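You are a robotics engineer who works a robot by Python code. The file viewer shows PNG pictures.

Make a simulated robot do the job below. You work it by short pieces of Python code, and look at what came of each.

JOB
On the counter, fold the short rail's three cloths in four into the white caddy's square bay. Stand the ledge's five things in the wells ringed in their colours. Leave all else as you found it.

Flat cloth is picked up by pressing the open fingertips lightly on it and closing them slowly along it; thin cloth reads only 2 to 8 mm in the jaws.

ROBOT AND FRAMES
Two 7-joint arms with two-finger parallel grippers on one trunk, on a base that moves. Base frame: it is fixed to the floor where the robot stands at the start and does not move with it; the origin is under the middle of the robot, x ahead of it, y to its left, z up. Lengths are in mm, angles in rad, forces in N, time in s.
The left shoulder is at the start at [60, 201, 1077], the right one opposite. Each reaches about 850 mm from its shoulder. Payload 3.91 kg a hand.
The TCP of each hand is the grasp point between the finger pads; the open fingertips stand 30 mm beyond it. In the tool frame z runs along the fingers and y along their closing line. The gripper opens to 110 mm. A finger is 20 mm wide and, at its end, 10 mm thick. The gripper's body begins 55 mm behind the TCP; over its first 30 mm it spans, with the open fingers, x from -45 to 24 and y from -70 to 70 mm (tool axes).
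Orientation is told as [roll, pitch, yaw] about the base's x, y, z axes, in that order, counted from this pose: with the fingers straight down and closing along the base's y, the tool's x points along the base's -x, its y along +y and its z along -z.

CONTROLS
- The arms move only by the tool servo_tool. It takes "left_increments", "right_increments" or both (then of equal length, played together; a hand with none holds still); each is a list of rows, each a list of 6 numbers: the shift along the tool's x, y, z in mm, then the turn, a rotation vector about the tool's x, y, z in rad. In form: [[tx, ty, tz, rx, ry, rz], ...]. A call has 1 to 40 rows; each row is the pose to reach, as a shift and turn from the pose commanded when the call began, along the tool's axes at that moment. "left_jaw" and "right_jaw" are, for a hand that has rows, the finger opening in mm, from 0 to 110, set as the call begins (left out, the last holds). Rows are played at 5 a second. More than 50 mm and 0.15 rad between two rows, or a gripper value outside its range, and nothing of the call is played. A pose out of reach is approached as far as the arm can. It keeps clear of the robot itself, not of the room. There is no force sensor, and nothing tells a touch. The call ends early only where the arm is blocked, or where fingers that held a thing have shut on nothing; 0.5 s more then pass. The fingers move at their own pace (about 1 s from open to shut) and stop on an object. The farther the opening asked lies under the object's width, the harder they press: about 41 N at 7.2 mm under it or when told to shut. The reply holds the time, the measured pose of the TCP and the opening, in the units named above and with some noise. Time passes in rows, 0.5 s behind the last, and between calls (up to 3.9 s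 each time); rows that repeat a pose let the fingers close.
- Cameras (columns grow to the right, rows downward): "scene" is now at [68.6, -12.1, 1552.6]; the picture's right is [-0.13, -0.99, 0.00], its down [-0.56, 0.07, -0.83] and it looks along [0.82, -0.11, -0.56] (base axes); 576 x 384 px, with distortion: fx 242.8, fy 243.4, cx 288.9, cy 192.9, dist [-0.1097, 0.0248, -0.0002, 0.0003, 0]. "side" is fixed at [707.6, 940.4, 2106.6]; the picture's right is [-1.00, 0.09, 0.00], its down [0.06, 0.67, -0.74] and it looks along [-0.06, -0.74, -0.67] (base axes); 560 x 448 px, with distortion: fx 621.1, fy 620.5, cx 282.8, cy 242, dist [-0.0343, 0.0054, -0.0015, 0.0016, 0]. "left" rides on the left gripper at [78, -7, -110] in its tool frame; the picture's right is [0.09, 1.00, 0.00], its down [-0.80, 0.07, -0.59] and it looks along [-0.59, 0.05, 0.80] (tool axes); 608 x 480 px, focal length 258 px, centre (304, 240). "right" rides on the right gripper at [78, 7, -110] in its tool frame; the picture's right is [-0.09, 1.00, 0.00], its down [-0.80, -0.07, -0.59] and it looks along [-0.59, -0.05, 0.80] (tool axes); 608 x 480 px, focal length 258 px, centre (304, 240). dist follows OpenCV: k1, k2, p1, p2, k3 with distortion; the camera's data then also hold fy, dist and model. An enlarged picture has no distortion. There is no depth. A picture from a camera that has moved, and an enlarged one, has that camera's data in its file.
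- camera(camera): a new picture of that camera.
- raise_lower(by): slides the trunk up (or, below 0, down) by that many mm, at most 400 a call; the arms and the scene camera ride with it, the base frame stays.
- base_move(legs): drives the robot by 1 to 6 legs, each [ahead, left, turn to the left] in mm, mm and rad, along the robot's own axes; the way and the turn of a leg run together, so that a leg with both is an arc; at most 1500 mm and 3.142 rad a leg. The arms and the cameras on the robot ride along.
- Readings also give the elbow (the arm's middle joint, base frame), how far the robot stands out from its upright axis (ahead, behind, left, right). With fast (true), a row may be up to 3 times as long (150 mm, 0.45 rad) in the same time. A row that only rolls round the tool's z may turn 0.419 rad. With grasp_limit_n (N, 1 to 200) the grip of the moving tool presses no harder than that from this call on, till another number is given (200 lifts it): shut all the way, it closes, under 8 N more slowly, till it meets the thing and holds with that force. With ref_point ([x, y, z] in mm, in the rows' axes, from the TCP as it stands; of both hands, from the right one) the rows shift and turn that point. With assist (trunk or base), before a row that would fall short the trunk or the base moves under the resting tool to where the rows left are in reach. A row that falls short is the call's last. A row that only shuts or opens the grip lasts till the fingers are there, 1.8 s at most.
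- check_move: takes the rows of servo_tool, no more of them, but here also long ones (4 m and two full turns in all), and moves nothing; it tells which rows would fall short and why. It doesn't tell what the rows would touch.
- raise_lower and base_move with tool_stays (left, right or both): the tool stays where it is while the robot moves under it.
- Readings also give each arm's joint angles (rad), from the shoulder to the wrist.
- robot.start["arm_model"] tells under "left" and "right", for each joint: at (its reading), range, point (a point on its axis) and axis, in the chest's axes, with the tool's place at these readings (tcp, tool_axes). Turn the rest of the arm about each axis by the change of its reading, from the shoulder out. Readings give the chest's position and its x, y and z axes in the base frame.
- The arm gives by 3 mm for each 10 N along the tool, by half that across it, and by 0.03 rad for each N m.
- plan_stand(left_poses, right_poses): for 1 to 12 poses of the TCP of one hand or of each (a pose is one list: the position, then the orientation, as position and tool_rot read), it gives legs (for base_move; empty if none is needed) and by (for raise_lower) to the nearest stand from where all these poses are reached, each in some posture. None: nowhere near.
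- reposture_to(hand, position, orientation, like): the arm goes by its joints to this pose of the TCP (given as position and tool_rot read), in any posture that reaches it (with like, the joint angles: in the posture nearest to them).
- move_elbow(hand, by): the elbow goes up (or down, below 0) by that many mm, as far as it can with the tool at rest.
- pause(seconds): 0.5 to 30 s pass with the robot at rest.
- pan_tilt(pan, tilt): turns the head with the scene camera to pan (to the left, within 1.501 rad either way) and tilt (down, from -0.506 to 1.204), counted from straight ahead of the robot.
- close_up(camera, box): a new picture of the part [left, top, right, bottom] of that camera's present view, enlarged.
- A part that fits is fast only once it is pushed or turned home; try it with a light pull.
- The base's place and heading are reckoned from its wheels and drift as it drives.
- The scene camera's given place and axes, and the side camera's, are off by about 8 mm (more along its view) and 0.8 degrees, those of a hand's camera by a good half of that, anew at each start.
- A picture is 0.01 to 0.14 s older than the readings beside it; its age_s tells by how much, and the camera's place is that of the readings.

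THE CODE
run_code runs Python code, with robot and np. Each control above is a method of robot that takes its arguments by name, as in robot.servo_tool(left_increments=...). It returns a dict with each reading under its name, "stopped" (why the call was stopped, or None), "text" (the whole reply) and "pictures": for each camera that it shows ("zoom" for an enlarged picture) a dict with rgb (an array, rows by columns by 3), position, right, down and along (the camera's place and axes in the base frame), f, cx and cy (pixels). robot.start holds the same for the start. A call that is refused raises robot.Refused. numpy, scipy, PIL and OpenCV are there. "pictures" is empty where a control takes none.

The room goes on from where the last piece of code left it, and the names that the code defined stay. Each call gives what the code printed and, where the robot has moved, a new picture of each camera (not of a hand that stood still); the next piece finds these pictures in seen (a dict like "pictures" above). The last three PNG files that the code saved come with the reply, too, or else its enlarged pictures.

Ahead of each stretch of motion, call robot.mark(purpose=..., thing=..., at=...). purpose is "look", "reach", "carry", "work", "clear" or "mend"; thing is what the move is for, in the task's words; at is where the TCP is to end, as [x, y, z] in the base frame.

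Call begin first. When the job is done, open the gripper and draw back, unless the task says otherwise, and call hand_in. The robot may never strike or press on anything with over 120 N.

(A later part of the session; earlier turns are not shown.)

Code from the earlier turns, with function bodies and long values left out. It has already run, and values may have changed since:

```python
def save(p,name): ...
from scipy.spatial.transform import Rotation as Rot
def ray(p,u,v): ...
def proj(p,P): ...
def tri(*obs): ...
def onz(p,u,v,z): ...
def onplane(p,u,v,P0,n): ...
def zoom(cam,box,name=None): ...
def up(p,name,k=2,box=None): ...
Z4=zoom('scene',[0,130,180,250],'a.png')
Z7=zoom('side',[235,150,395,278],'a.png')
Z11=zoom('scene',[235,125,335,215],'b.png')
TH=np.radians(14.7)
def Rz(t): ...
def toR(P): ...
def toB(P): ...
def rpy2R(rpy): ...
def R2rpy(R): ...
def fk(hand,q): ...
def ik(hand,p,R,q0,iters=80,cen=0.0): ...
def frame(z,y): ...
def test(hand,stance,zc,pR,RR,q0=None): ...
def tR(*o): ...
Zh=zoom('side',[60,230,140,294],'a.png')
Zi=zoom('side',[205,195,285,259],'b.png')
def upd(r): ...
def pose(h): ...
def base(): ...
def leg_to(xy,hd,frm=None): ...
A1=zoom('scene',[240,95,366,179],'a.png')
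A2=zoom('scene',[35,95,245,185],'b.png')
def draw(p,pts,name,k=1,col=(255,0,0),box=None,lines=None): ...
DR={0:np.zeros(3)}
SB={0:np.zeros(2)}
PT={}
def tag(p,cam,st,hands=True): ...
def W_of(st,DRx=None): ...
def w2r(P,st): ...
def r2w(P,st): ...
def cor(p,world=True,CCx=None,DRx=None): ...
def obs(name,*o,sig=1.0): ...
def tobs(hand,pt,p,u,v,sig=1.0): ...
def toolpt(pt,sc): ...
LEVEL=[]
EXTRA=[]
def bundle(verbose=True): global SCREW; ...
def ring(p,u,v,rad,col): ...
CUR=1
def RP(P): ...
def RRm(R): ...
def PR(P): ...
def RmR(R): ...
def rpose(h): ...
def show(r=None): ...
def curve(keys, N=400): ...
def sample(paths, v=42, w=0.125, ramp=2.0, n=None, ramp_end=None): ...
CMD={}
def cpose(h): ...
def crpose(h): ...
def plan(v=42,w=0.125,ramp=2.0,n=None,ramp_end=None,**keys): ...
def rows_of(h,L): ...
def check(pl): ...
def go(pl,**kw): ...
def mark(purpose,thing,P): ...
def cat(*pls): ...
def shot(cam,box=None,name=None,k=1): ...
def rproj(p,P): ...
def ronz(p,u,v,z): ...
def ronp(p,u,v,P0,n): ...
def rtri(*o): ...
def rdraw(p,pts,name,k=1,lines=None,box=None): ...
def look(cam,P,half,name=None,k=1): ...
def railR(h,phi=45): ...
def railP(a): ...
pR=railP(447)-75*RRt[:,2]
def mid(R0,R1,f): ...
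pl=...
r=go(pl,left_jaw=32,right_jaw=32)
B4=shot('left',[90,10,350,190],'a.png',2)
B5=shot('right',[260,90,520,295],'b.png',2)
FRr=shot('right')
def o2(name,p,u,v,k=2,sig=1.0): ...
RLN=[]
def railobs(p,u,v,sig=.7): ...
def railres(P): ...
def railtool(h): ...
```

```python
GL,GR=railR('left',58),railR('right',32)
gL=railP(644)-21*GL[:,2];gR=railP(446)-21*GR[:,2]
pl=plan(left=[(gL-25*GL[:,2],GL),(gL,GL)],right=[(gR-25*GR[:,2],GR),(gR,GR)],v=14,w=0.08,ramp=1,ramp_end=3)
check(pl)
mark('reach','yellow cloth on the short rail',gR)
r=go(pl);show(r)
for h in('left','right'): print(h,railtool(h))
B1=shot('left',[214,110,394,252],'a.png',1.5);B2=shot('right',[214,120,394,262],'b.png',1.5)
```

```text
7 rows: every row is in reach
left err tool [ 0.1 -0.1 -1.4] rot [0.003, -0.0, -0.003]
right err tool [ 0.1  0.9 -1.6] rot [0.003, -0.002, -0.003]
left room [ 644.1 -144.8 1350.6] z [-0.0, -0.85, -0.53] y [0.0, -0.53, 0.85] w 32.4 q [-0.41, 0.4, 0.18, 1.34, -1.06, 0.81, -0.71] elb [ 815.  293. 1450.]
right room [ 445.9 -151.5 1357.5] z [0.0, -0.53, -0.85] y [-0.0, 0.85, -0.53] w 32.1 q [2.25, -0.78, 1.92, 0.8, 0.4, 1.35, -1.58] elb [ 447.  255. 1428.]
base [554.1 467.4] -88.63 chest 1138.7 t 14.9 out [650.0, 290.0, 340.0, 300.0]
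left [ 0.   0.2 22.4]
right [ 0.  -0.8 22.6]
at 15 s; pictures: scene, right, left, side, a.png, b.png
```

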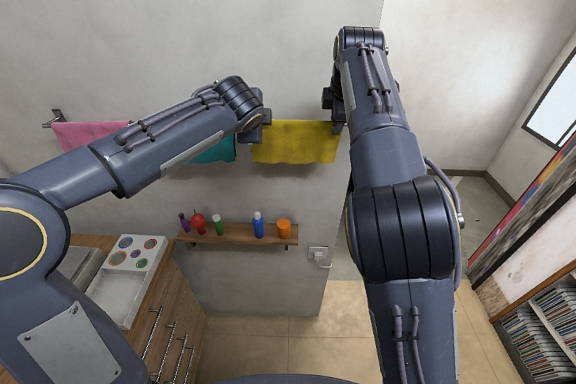

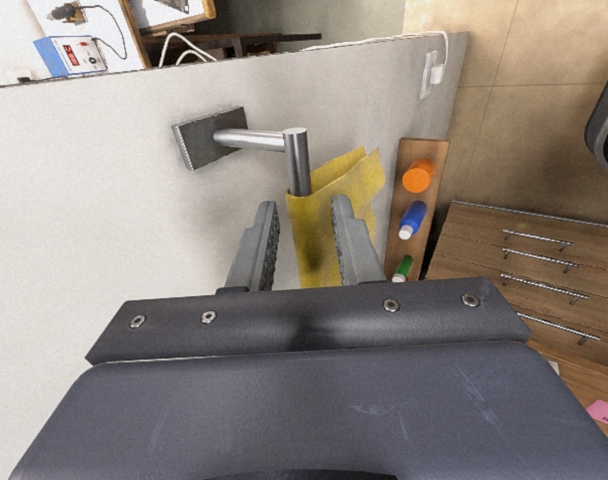

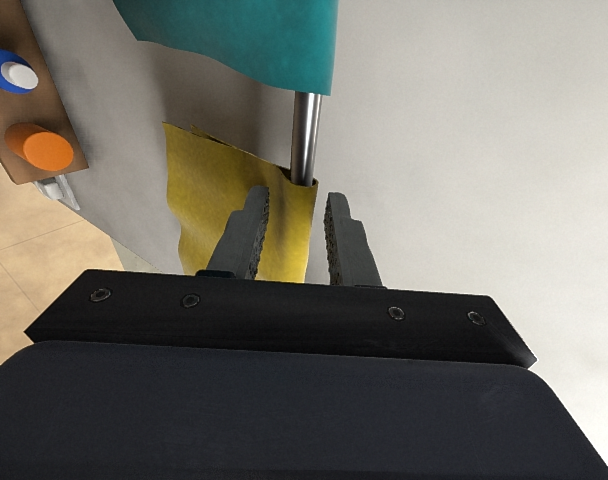

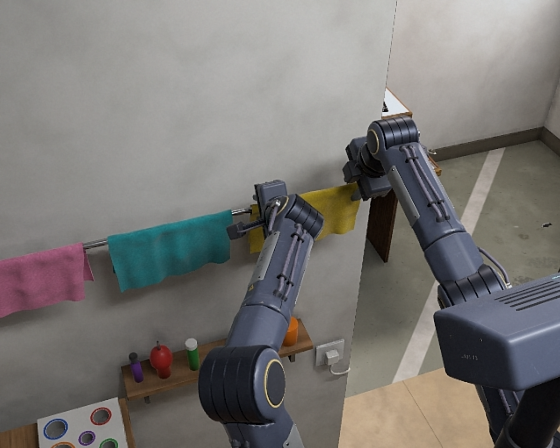

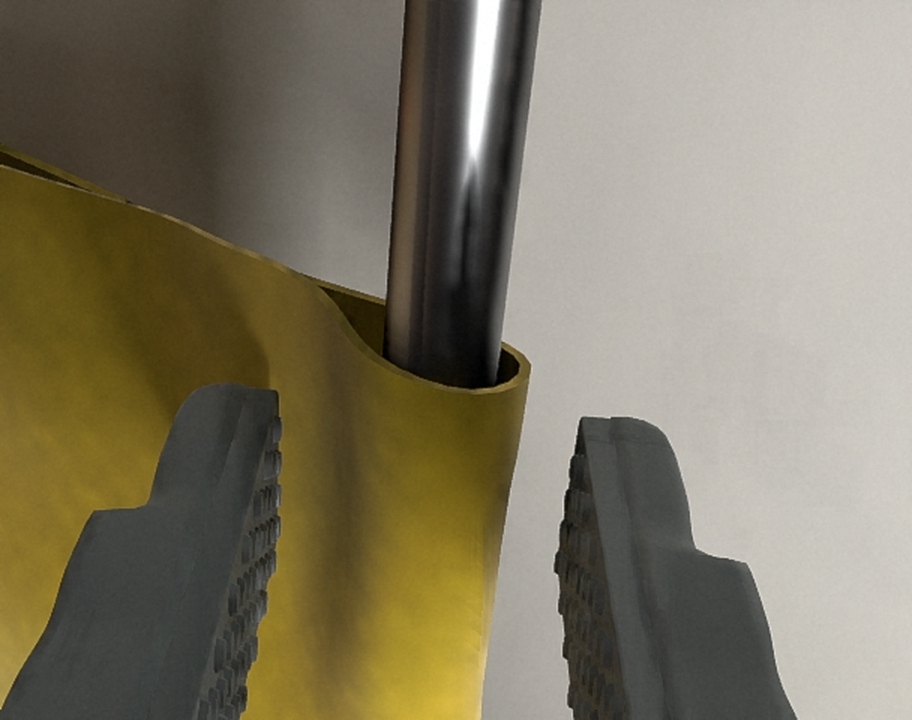

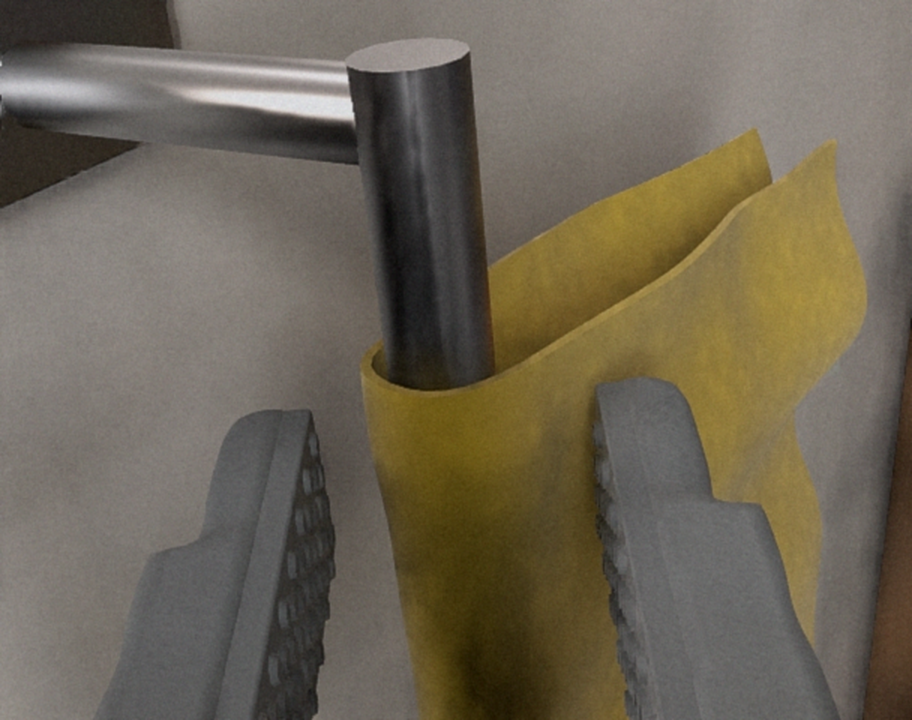

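```python
def intool(p,h,u,v,z):
    P,R=rpose(h);X=ronp(p,u,v,P+z*R[:,2],R[:,2]);return R.T@(X-P)
print('L rail',intool(B1,'left',442/1.5,360/1.5,22.4),intool(B1,'left',472/1.5,0,22.4),'tips',intool(B1,'left',277/1.5,390/1.5,30),intool(B1,'left',582/1.5,418/1.5,30))
print('R rail',intool(B2,'right',440/1.5,360/1.5,22.6),intool(B2,'right',408/1.5,55/1.5,22.6),'tips',intool(B2,'right',311/1.5,410/1.5,30),intool(B2,'right',598/1.5,383/1.5,30))
def raildepth(p,h,u1,u2,v,k=1.5):
    a=intool(p,h,u1/k,v/k,20);b=intool(p,h,u2/k,v/k,20);P,R=rpose(h);c=R.T@(toR(cor(p)['position'])-P)
    return c[2]+(20-c[2])*12/abs(a[1]-b[1])
print(raildepth(B1,'left',389,513,250),raildepth(B2,'right',369,484,200))
```

```text
L rail [18.4  0.9 22.4] [51.8  0.8 22.4] tips [  9.9 -16.6  30. ] [ 9.7 17.2 30. ]
R rail [17.4 -0.6 22.6] [48.9 -0.5 22.6] tips [  8.9 -16.8  30. ] [ 9.2 17.  30. ]
22.996697052601775 27.675888202544257
at 15 s; pictures: none, as the robot has not moved
```

```python
def rel(h,d,rv=(0,0,0)):
    p,R=crpose(h);return p+R@np.array(d,float),R@Rot.from_rotvec(rv).as_matrix()
mark('work','yellow cloth on the short rail',gR)
r=go({'left':[rel('left',[0,0.6,1.5])],'right':[rel('right',[0,-0.7,1.5])]},left_jaw=0,right_jaw=0,grasp_limit_n=8);show(r)
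B1=shot('left',[214,110,394,252],'a.png',1.5);B2=shot('right',[214,120,394,262],'b.png',1.5)
```

```text
left err tool [-0.  -0.  -1.6] rot [0.003, -0.001, -0.005]
right err tool [-0.2  1.  -2. ] rot [-0.002, -0.002, -0.003]
left room [ 644.  -146.3 1350.5] z [-0.0, -0.85, -0.53] y [0.01, -0.53, 0.85] w 14.7 q [-0.41, 0.4, 0.18, 1.34, -1.05, 0.81, -0.71] elb [ 814.  291. 1449.]
right room [ 446.2 -152.6 1356.9] z [0.0, -0.53, -0.85] y [-0.0, 0.85, -0.53] w 14.7 q [2.26, -0.78, 1.92, 0.79, 0.41, 1.36, -1.58] elb [ 446.  252. 1427.]
base [554.1 467.4] -88.63 chest 1138.6 t 16.8 out [650.0, 290.0, 340.0, 300.0]
at 17 s; pictures: scene, right, left, side, a.png, b.png
```

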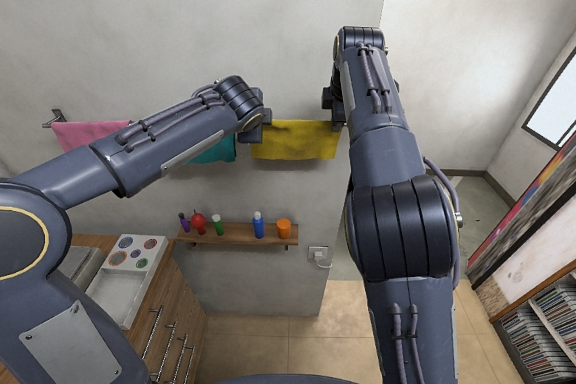

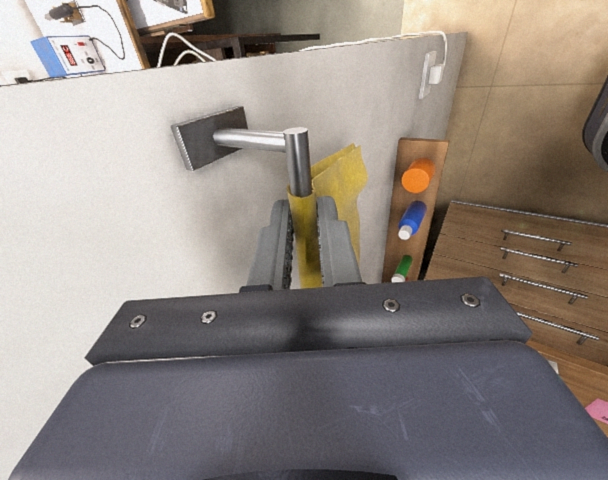

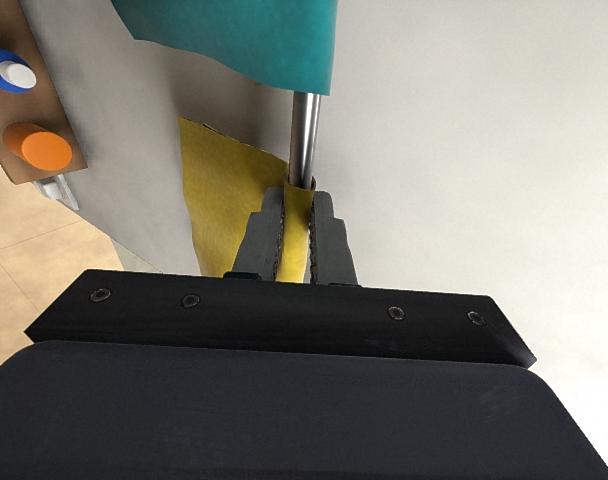

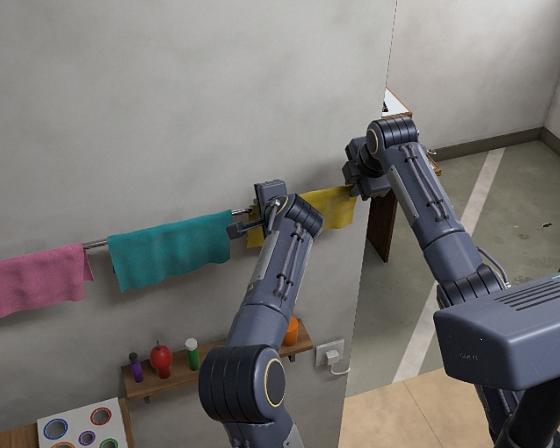

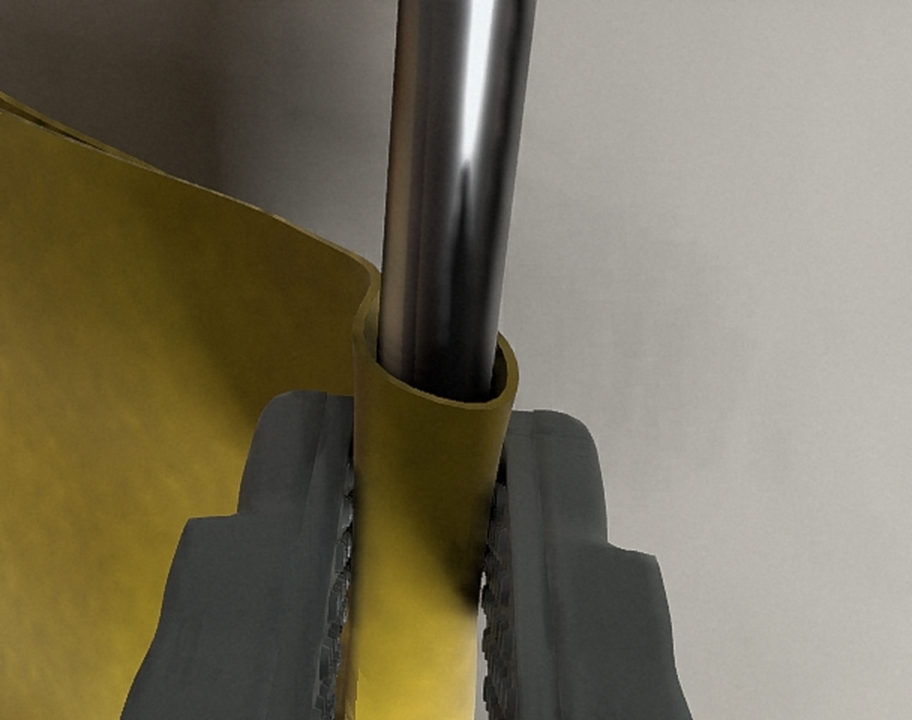

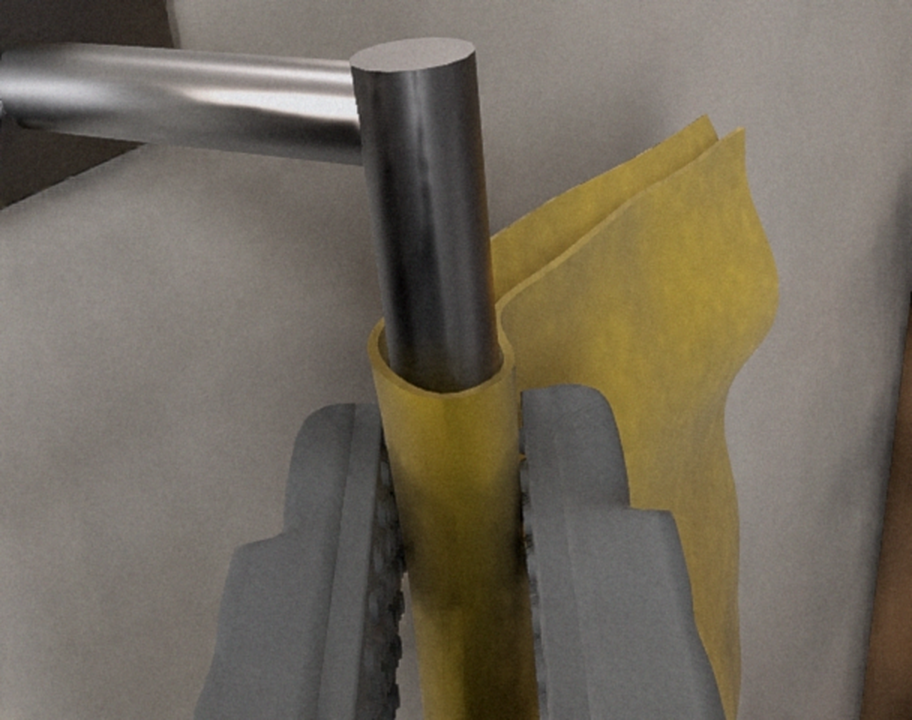

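```python
d=[3,6,8.5,10.5,12,13.5,15,16.5,18,19.5,21,23]
mark('work','yellow cloth on the short rail',rel('right',[0,0,-23])[0])
r=go({h:[rel(h,[0,0,-x]) for x in d] for h in('left','right')});show(r)
B1=shot('left',[214,110,394,252],'a.png',1.5);B2=shot('right',[214,120,394,262],'b.png',1.5)
```

```text
left err tool [-0.2 -0.2 -0.8] rot [-0.004, -0.002, -0.002]
right err tool [ 0.6  1.  -1.7] rot [-0.002, 0.001, -0.003]
left room [ 643.8 -127.3 1362.1] z [-0.0, -0.85, -0.53] y [0.0, -0.53, 0.85] w 2.4 q [-0.43, 0.35, 0.19, 1.37, -1.05, 0.83, -0.7] elb [ 821.  307. 1454.]
right room [ 445.4 -140.5 1376.1] z [-0.0, -0.53, -0.85] y [-0.0, 0.85, -0.53] w 2.7 q [2.24, -0.76, 1.91, 0.76, 0.4, 1.41, -1.57] elb [ 443.  259. 1431.]
base [554.1 467.3] -88.63 chest 1138.7 t 20.2 out [630.0, 290.0, 340.0, 300.0]
at 21 s; pictures: scene, right, left, side, a.png, b.png
```

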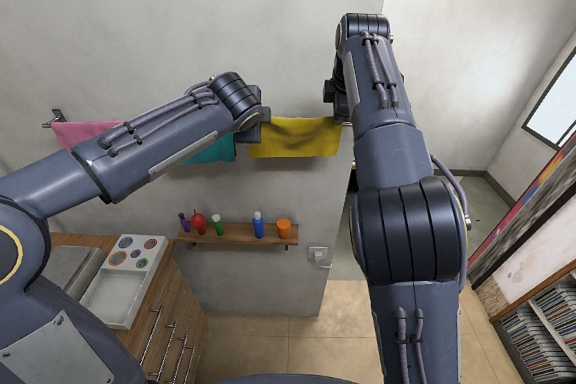

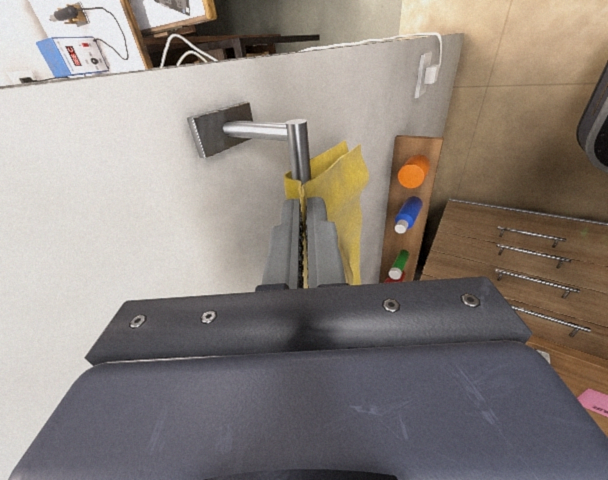

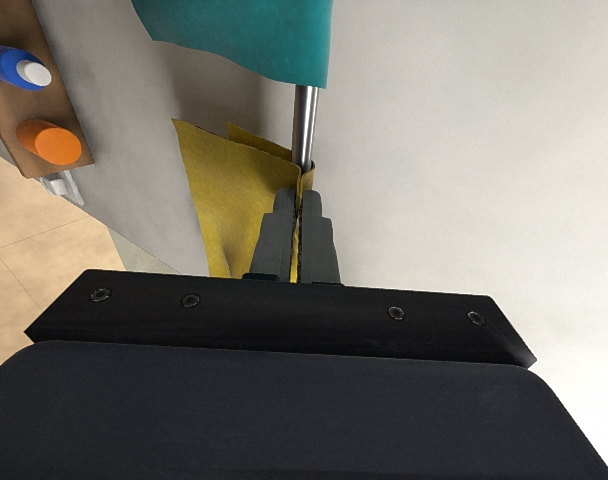

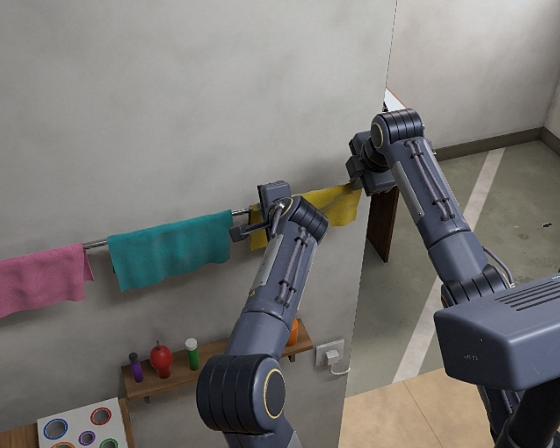

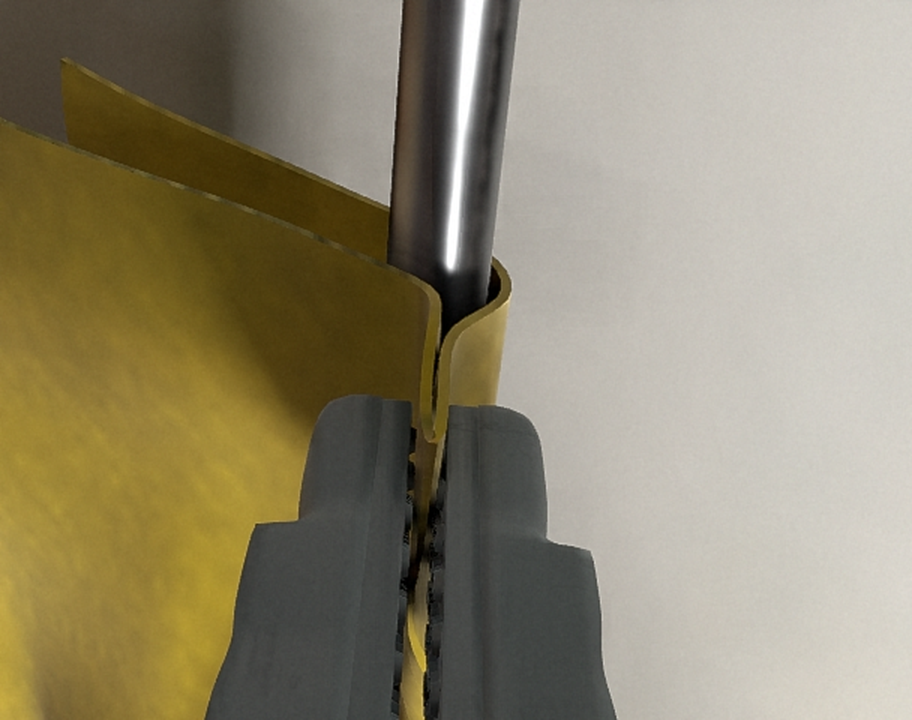

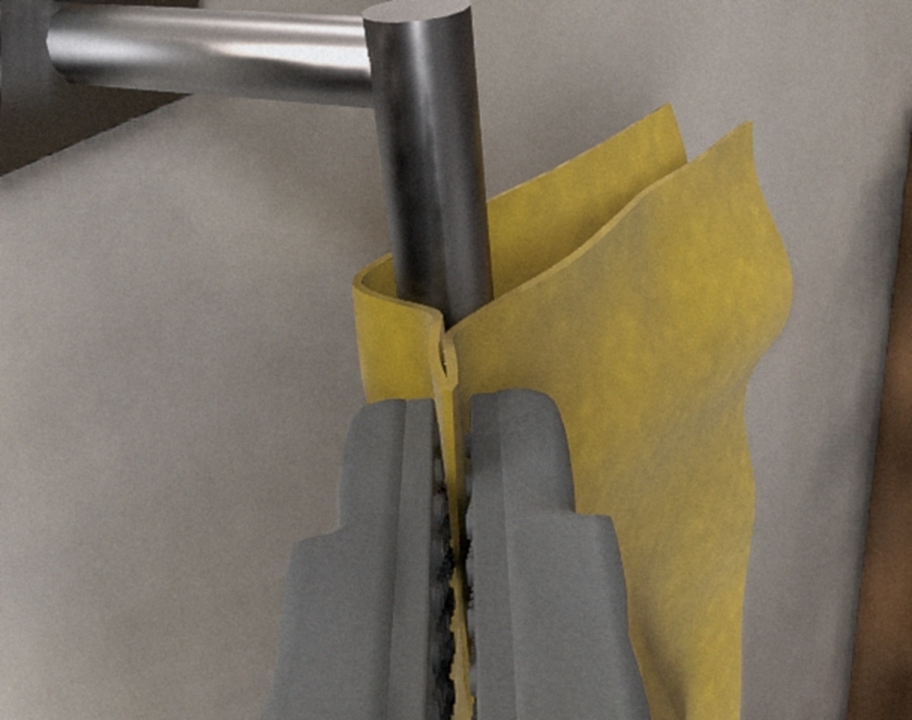

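```python
def tip(h,cmd=True):
    p,R=crpose(h) if cmd else rpose(h);return p+30*R[:,2]
def attip(P,R): return np.array(P,float)-30*R[:,2],R
def holdR(h,phi,hd):
    return Rz(np.radians(hd+90))@railR(h,phi)
def two(c,hd,sep,phi,phiR=None):
    # tips on a level line through c, square to heading hd
    l=Rz(np.radians(hd))@np.array([0,1.,0]);c=np.array(c,float)
    return attip(c+l*sep/2,holdR('left',phi,hd)),attip(c-l*sep/2,holdR('right',phi if phiR is None else phiR,hd))
def plan2(K,**kw): return plan(left=[k[0] for k in K],right=[k[1] for k in K],**kw)
sep=np.linalg.norm(tip('left')-tip('right'));print(tip('left'),tip('right'),sep)
SEP=sep-1
K=[two([545,-130,1420],-90,SEP,55,45),two([550,-30,1440],-90,SEP,50),two([560,0,1280],-90,SEP,45),two([570,0,1110],-90,SEP,40)]
pl=plan2(K,v=36,ramp=4,ramp_end=3)
check(pl)
print([(p+30*R[:,2]).round().tolist() for p,R in pl['right']])
```

```text
[ 644.  -153.6 1346. ] [ 446.  -158.2 1349.8] 198.09046599055074
17 rows: every row is in reach
[[446.0, -157.0, 1354.0], [446.0, -151.0, 1365.0], [446.0, -141.0, 1384.0], [447.0, -122.0, 1408.0], [448.0, -93.0, 1426.0], [450.0, -59.0, 1430.0], [453.0, -32.0, 1409.0], [455.0, -19.0, 1376.0], [458.0, -12.0, 1341.0], [460.0, -8.0, 1306.0], [462.0, -5.0, 1270.0], [464.0, -3.0, 1234.0], [466.0, -1.0, 1199.0], [468.0, -0.0, 1163.0], [470.0, -0.0, 1134.0], [471.0, -0.0, 1116.0], [471.0, -0.0, 1110.0]]
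at 21 s; pictures: scene, side
```

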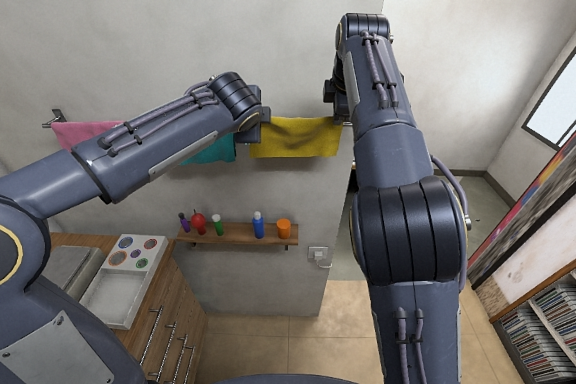

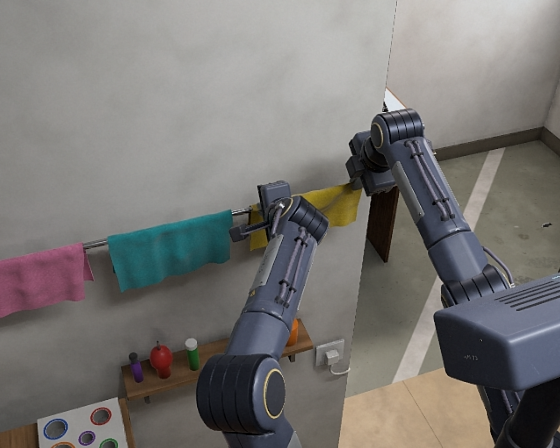

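```python
mark('carry','yellow cloth',pl['right'][-1][0])
r=go(pl);show(r)
C1=shot('scene',[190,150,390,290],'a.png',1.5)
```

```text
left err tool [-0.1  0.1 -1.4] rot [-0.004, -0.002, -0.002]
right err tool [ 0.1  0.1 -1.8] rot [0.004, -0.003, 0.002]
left room [ 668.5   20.1 1134.1] z [-0.0, -0.65, -0.76] y [0.0, -0.76, 0.65] w 2.7 q [-0.39, 0.2, 0.12, 2.15, -1.23, 0.62, -0.23] elb [ 844.  349. 1459.]
right room [ 471.4   20.5 1134.3] z [0.0, -0.65, -0.76] y [0.0, 0.76, -0.65] w 2.7 q [1.51, -0.66, 1.76, 2.14, 0.25, 0.3, -1.4] elb [ 455.  416. 1461.]
base [554.1 467.3] -88.63 chest 1138.8 t 25.6 out [480.0, 290.0, 360.0, 290.0]
at 26 s; pictures: scene, right, left, side, a.png
```

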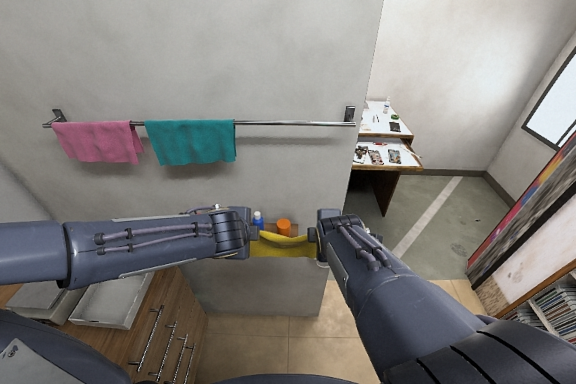

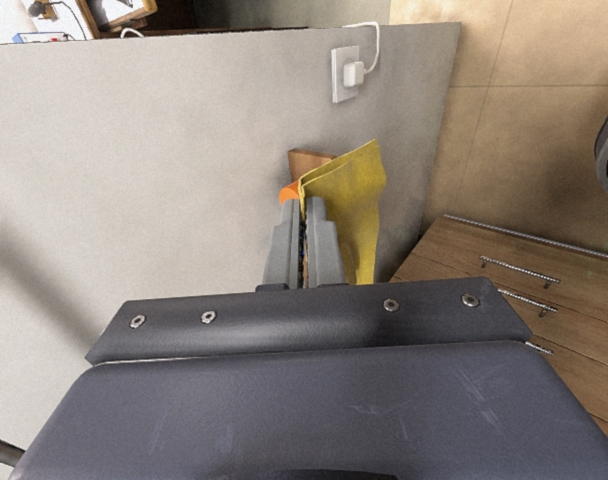

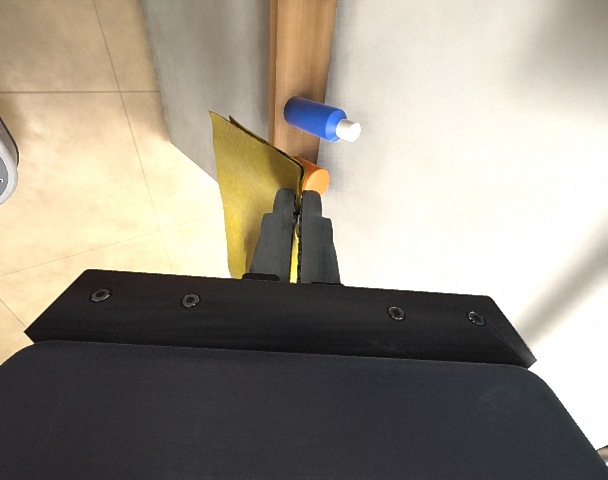

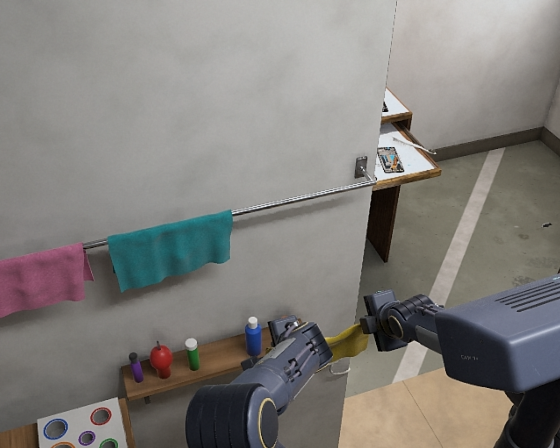

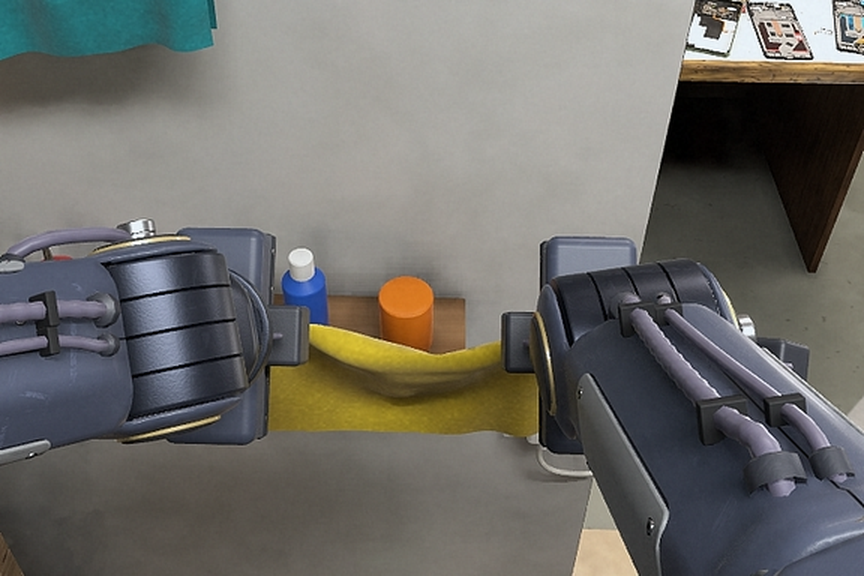

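```python
def goto(a,b,hd):
    # plan in the true room frame, as a relative leg
    global CUR
    bs=base();w=r2w([bs[0],bs[1],0],CUR);frm=np.array([w[0],w[1],bs[2]+DR[CUR][2]])
    leg=leg_to(toB([a,b,0]),TH+np.radians(hd),frm);print('leg',np.round(leg,3).tolist())
    r=upd(robot.base_move(legs=[leg]));CMD.clear()
    bs2=base();w2=r2w([bs2[0],bs2[1],0],CUR);new=max(DR)+1
    SB[new]=bs2[:2];DR[new]=np.r_[w2[:2]-bs2[:2],DR[CUR][2]];CUR=new
    show(r);return r
mark('carry','yellow cloth',[1040,380,1134])
r=goto(590,480,0)
E0=shot('scene',None,'a.png',2)
print({k:(2*rproj(E0,toR(PT[k]))).round().tolist() for k in PT if not k.startswith('rl')})
```

```text
leg [18.612, 37.802, 1.547]
left room [1016.1  645.3 1133.5] z [0.64, 0.07, -0.76] y [0.76, 0.09, 0.65] w 2.7 q [-0.39, 0.21, 0.12, 2.15, -1.24, 0.62, -0.22] elb [ 670.  784. 1459.]
right room [1038.4  449.2 1133.6] z [0.64, 0.07, -0.76] y [-0.76, -0.08, -0.65] w 2.7 q [1.52, -0.66, 1.76, 2.14, 0.25, 0.3, -1.4] elb [ 648.  389. 1461.]
base [588.6 483.2] 7.74 chest 1138.8 t 30.2 out [480.0, 290.0, 360.0, 290.0]
{'blue_top': [1620.0, 1185.0], 'cFM': [882.0, 506.0], 'cFR': [962.0, 513.0], 'cNM': [916.0, 602.0], 'cNR': [1009.0, 610.0], 'cNRb': [996.0, 619.0], 'green_top': [1185.0, 765.0], 'ledge_farfront': [1013.0, 634.0], 'ledge_nearback': [3017.0, 2815.0], 'ledge_nearfront': [2117.0, 2128.0], 'mount': [-1153547.0, -741827.0], 'orange_top': [2165.0, 1863.0], 'pink_back_near': [1273.0, 501.0], 'pink_front_near': [1202.0, 494.0], 'purple_top': [1099.0, 635.0], 'rail_end': [-951030.0, -663896.0], 'rail_far': [1125.0, 280.0], 'red_ball': [1112.0, 691.0], 'red_tip': [1152.0, 678.0], 'teal_front_far': [1270.0, 558.0], 'teal_front_near': [3297.0, 1660.0], 'w_blue': [949.0, 529.0], 'w_green': [926.0, 581.0], 'w_orange': [913.0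, 528.0], 'w_purple': [938.0, 559.0], 'w_red': [973.0, 582.0], 'wallfoot': [981.0, 1276.0], 'yel_front_far': [5277.0, 2908.0], 'yel_front_near': [110184197.0, 87608148.0], 'yel_top_far': [69473.0, 26466.0], 'yel_top_near': [-3621463.0, -2352862.0]}
at 30 s; pictures: scene, right, left, side, a.png
```

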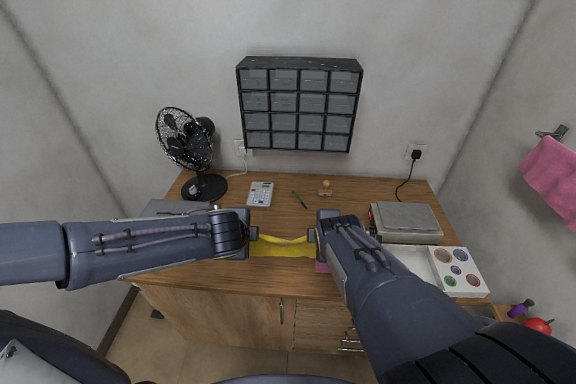

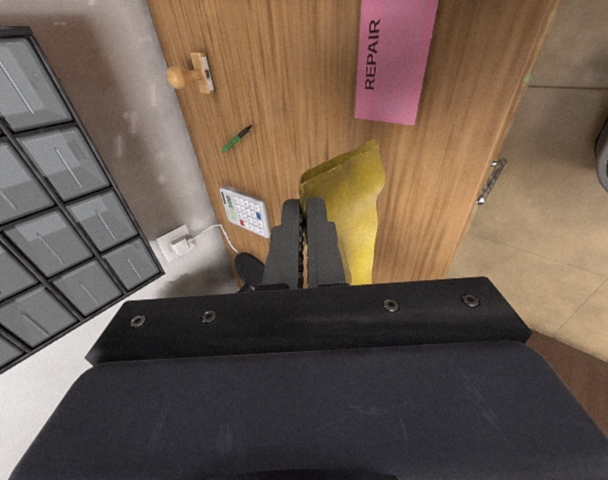

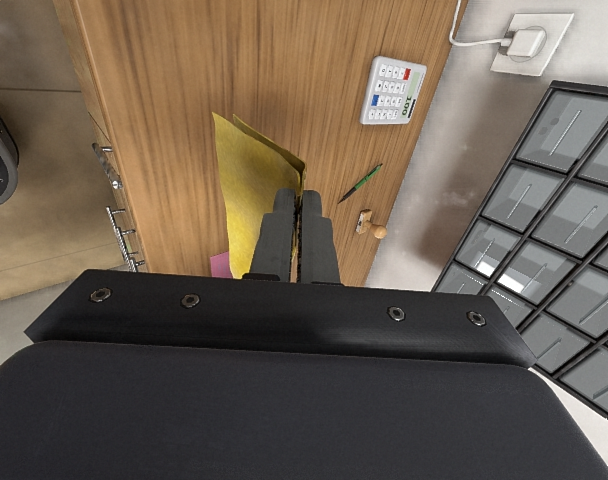

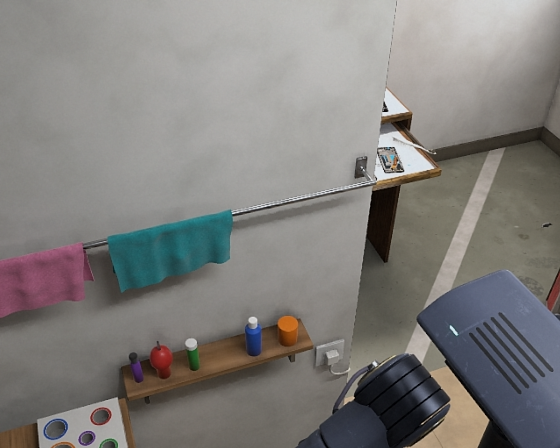

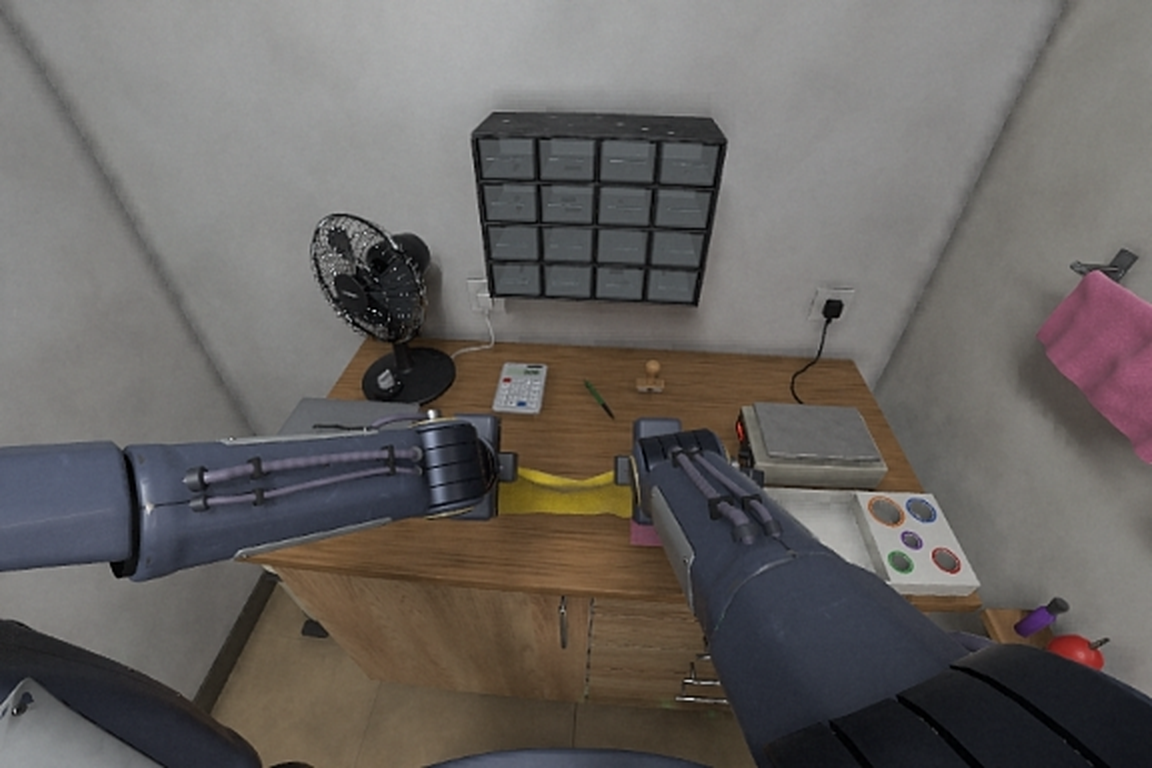

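```python
E1=shot('scene',[375,225,555,345],'a.png',2)
E2=shot('right',[200,10,460,215],'b.png',2)
E3=shot('left',[190,50,450,290],'c.png',2)
E4=shot('scene',[230,165,350,245])
```

```text
at 31 s; pictures: a.png, b.png, c.png
```

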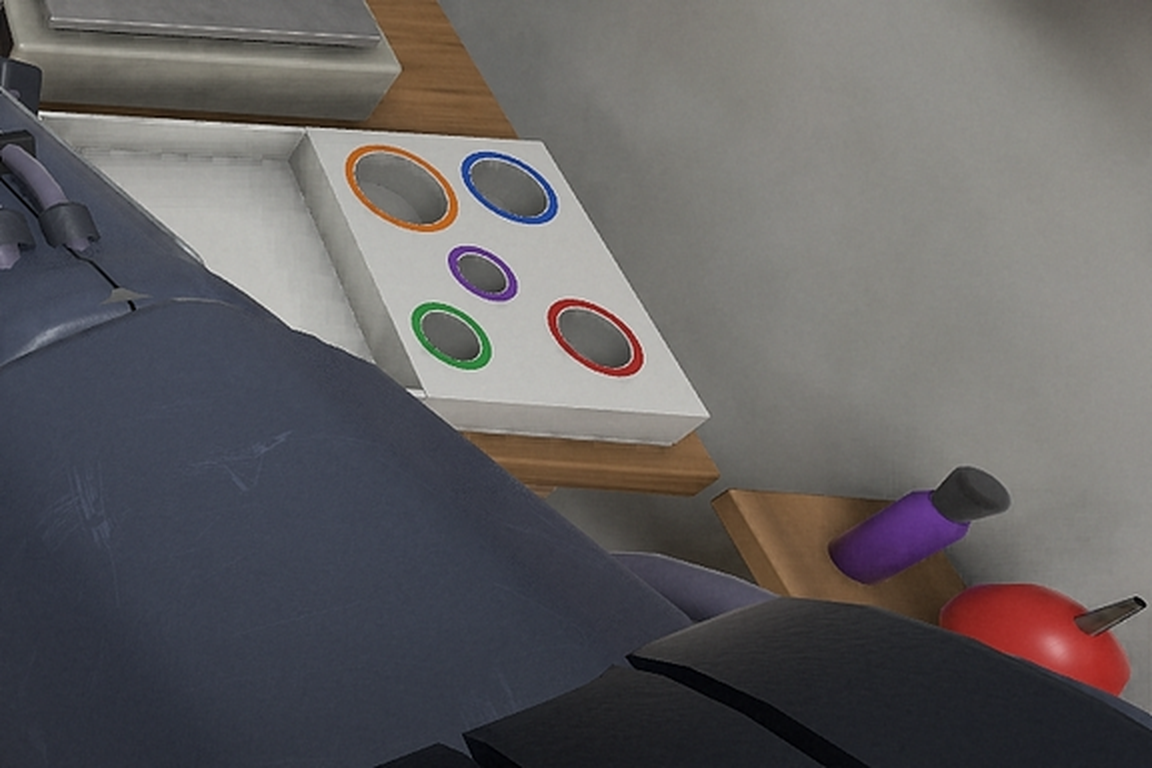

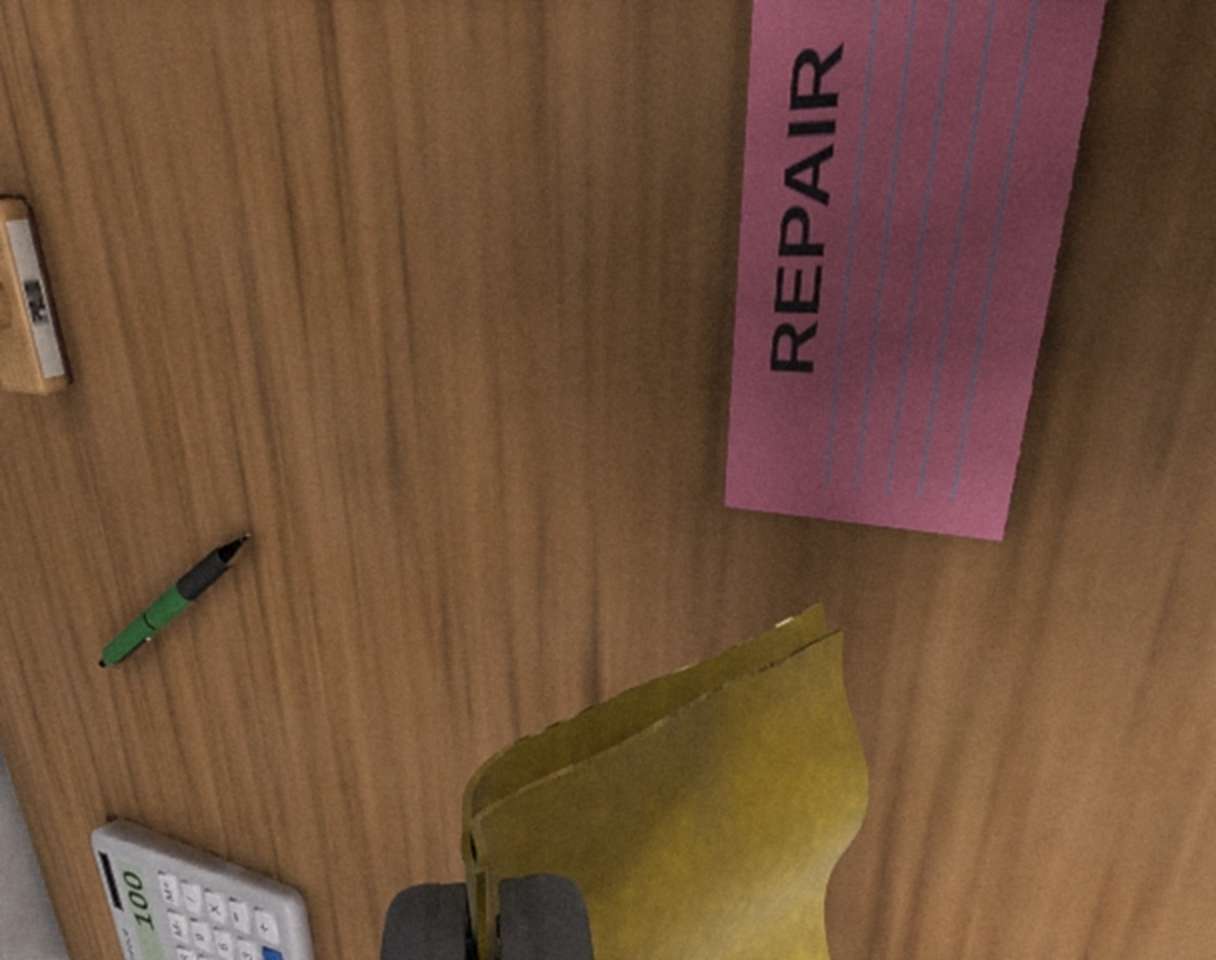

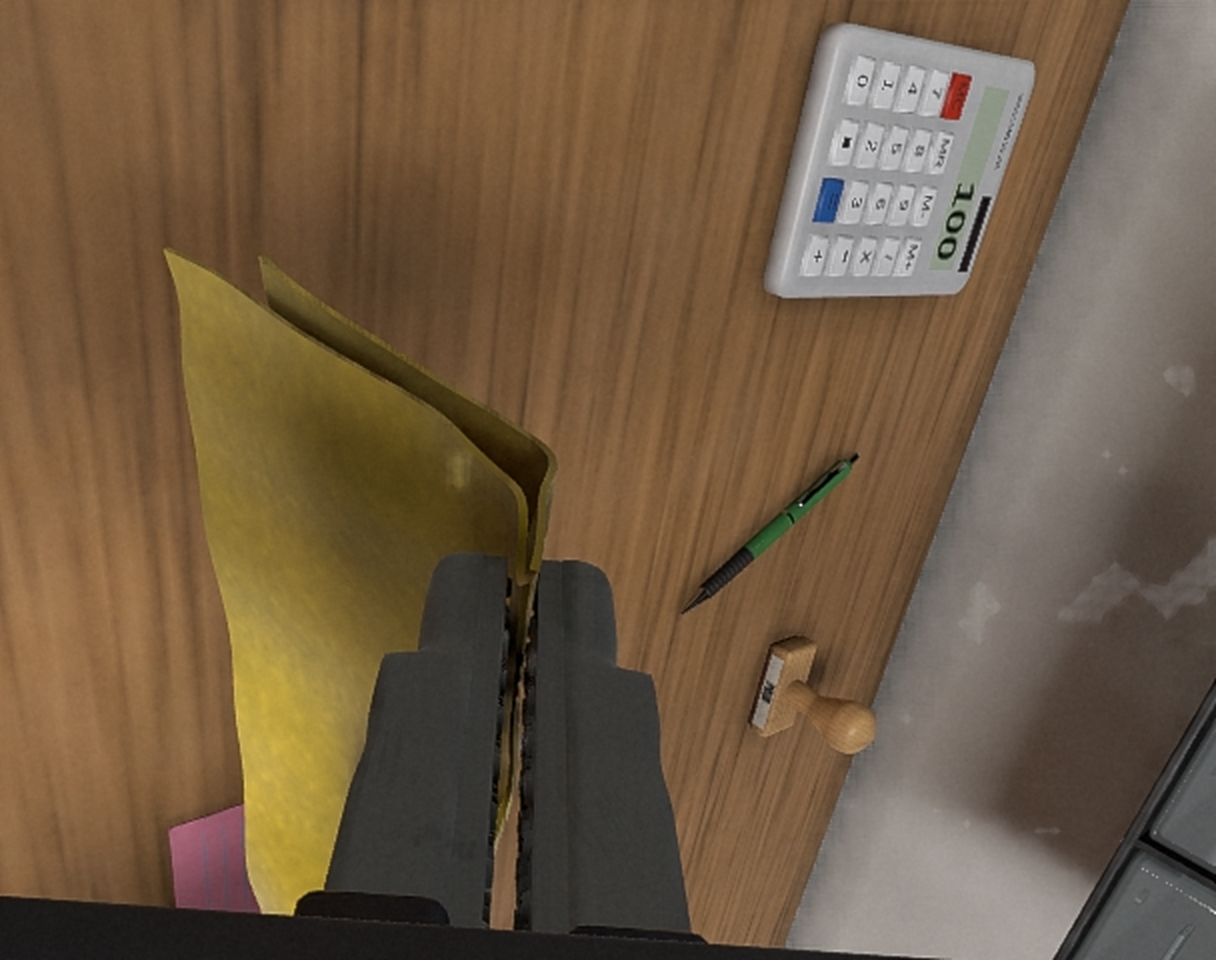

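```python
E5=shot('scene',[290,245,350,285],'a.png',1);up(E4,'b.png',2)
for n,(u,v) in dict(w_orange=(402,188),w_blue=(509,187),w_purple=(483,273),w_red=(595,337),w_green=(452,335),cFR=(542,141),cNR=(709,415),cNRb=(670,444),cFM=(308,128),cNM=(427,398),purple_top=(981,488),red_tip=(1140,603),ledge_farfront=(727,490)).items(): o2(n,E1,u,v)
o2('rail_far',E0,1073,267,sig=1.5)
o2('card_FL',E2,725,506);o2('card_NL',E2,1002,541);o2('card_NL',E3,169,829);obs('card_FL',(Z4,364,242));obs('card_NL',(Z4,354,269))
o2('pen_tip',E2,250,535);o2('pen_tip',E3,682,612);obs('pen_tip',(Z4,370,184));o2('pen_end',E2,101,665);o2('pen_end',E3,857,456);obs('pen_end',(Z4,340,158))
o2('calc_red',E3,957,97);obs('calc_red',(Z4,225,178));o2('calc_blue',E3,829,200);obs('calc_blue',(Z4,241,193))
LEVEL.append(['card_FL','card_NL'])
DR[CUR][2]-=np.radians(4)
bundle();show()
for k in('card_FL','card_NL','pen_tip','pen_end','cNRb','cNR','cNM','cFM','cFR','ledge_farfront'): print(k,toR(PT[k]))
print({k:(2*rproj(E4,toR(PT[k]))).round().tolist() for k in('pen_tip','pen_end','calc_red','calc_blue')},rproj(E5,toR(PT['card_NL'])))
```

```text
rms 0.61
   ('scene', 0, 'cNR', [-0.3, -2.5], 3.8)
   ('right', 1, "('right', (-10, 55, 30))", [-3.1, 1.5], 1.1)
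   ('left', 1, "('left', (-10, -55, 30))", [1.2, 2.3], 0.8)
   ('side', 0, 'teal_front_near', [1.3, -3.0], 5.5)
scene [ 2.1  1.3 -4.8] [0.12, 0.24, -0.21]
side [-2.   0.5 -5.3] [-0.29, 0.42, -0.21]
left [ 4.2 -0.2  8.9] [-0.1, -0.25, -0.26]
right [-0.8 -2.4 -0. ] [0.21, -0.01, 0.4]
drift 1 [3.8 2.4] 3.58
drift 2 [2.4 1.4] 0.08
screw [ 22.5  46.   25.2 -62.4]
left room [1024.4  615.9 1133.5] z [0.65, 0.03, -0.76] y [0.76, 0.04, 0.65] w 2.7 q [-0.39, 0.21, 0.12, 2.15, -1.24, 0.62, -0.22] elb [ 687.  775. 1459.]
right room [1034.7  418.7 1133.6] z [0.64, 0.03, -0.76] y [-0.76, -0.04, -0.65] w 2.7 q [1.52, -0.66, 1.76, 2.14, 0.25, 0.3, -1.4] elb [ 641.  382. 1461.]
base [587.8 480.2] 4.23 chest 1138.8 t 30.2 out [480.0, 290.0, 360.0, 290.0]
card_FL [1144.8  420.4  901.2]
card_NL [1068.9  420.   901.3]
pen_tip [1347.3  451.2  901.9]
pen_end [1466.2  521.5  904.9]
cNRb [1001.8 -113.5  899.8]
cNR [1001.1 -113.4  933.6]
cNM [1000.1   29.5  933.7]
cFM [1171.4   28.9  933.7]
cFR [1173.1 -114.1  933.7]
ledge_farfront [ 980.2 -131.   897.6]
{'pen_tip': [745.0, 430.0], 'pen_end': [599.0, 237.0], 'calc_red': [232.0, 240.0], 'calc_blue': [301.0, 352.0]} [245.6 249.5]
at 31 s; pictures: a.png, b.png
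```

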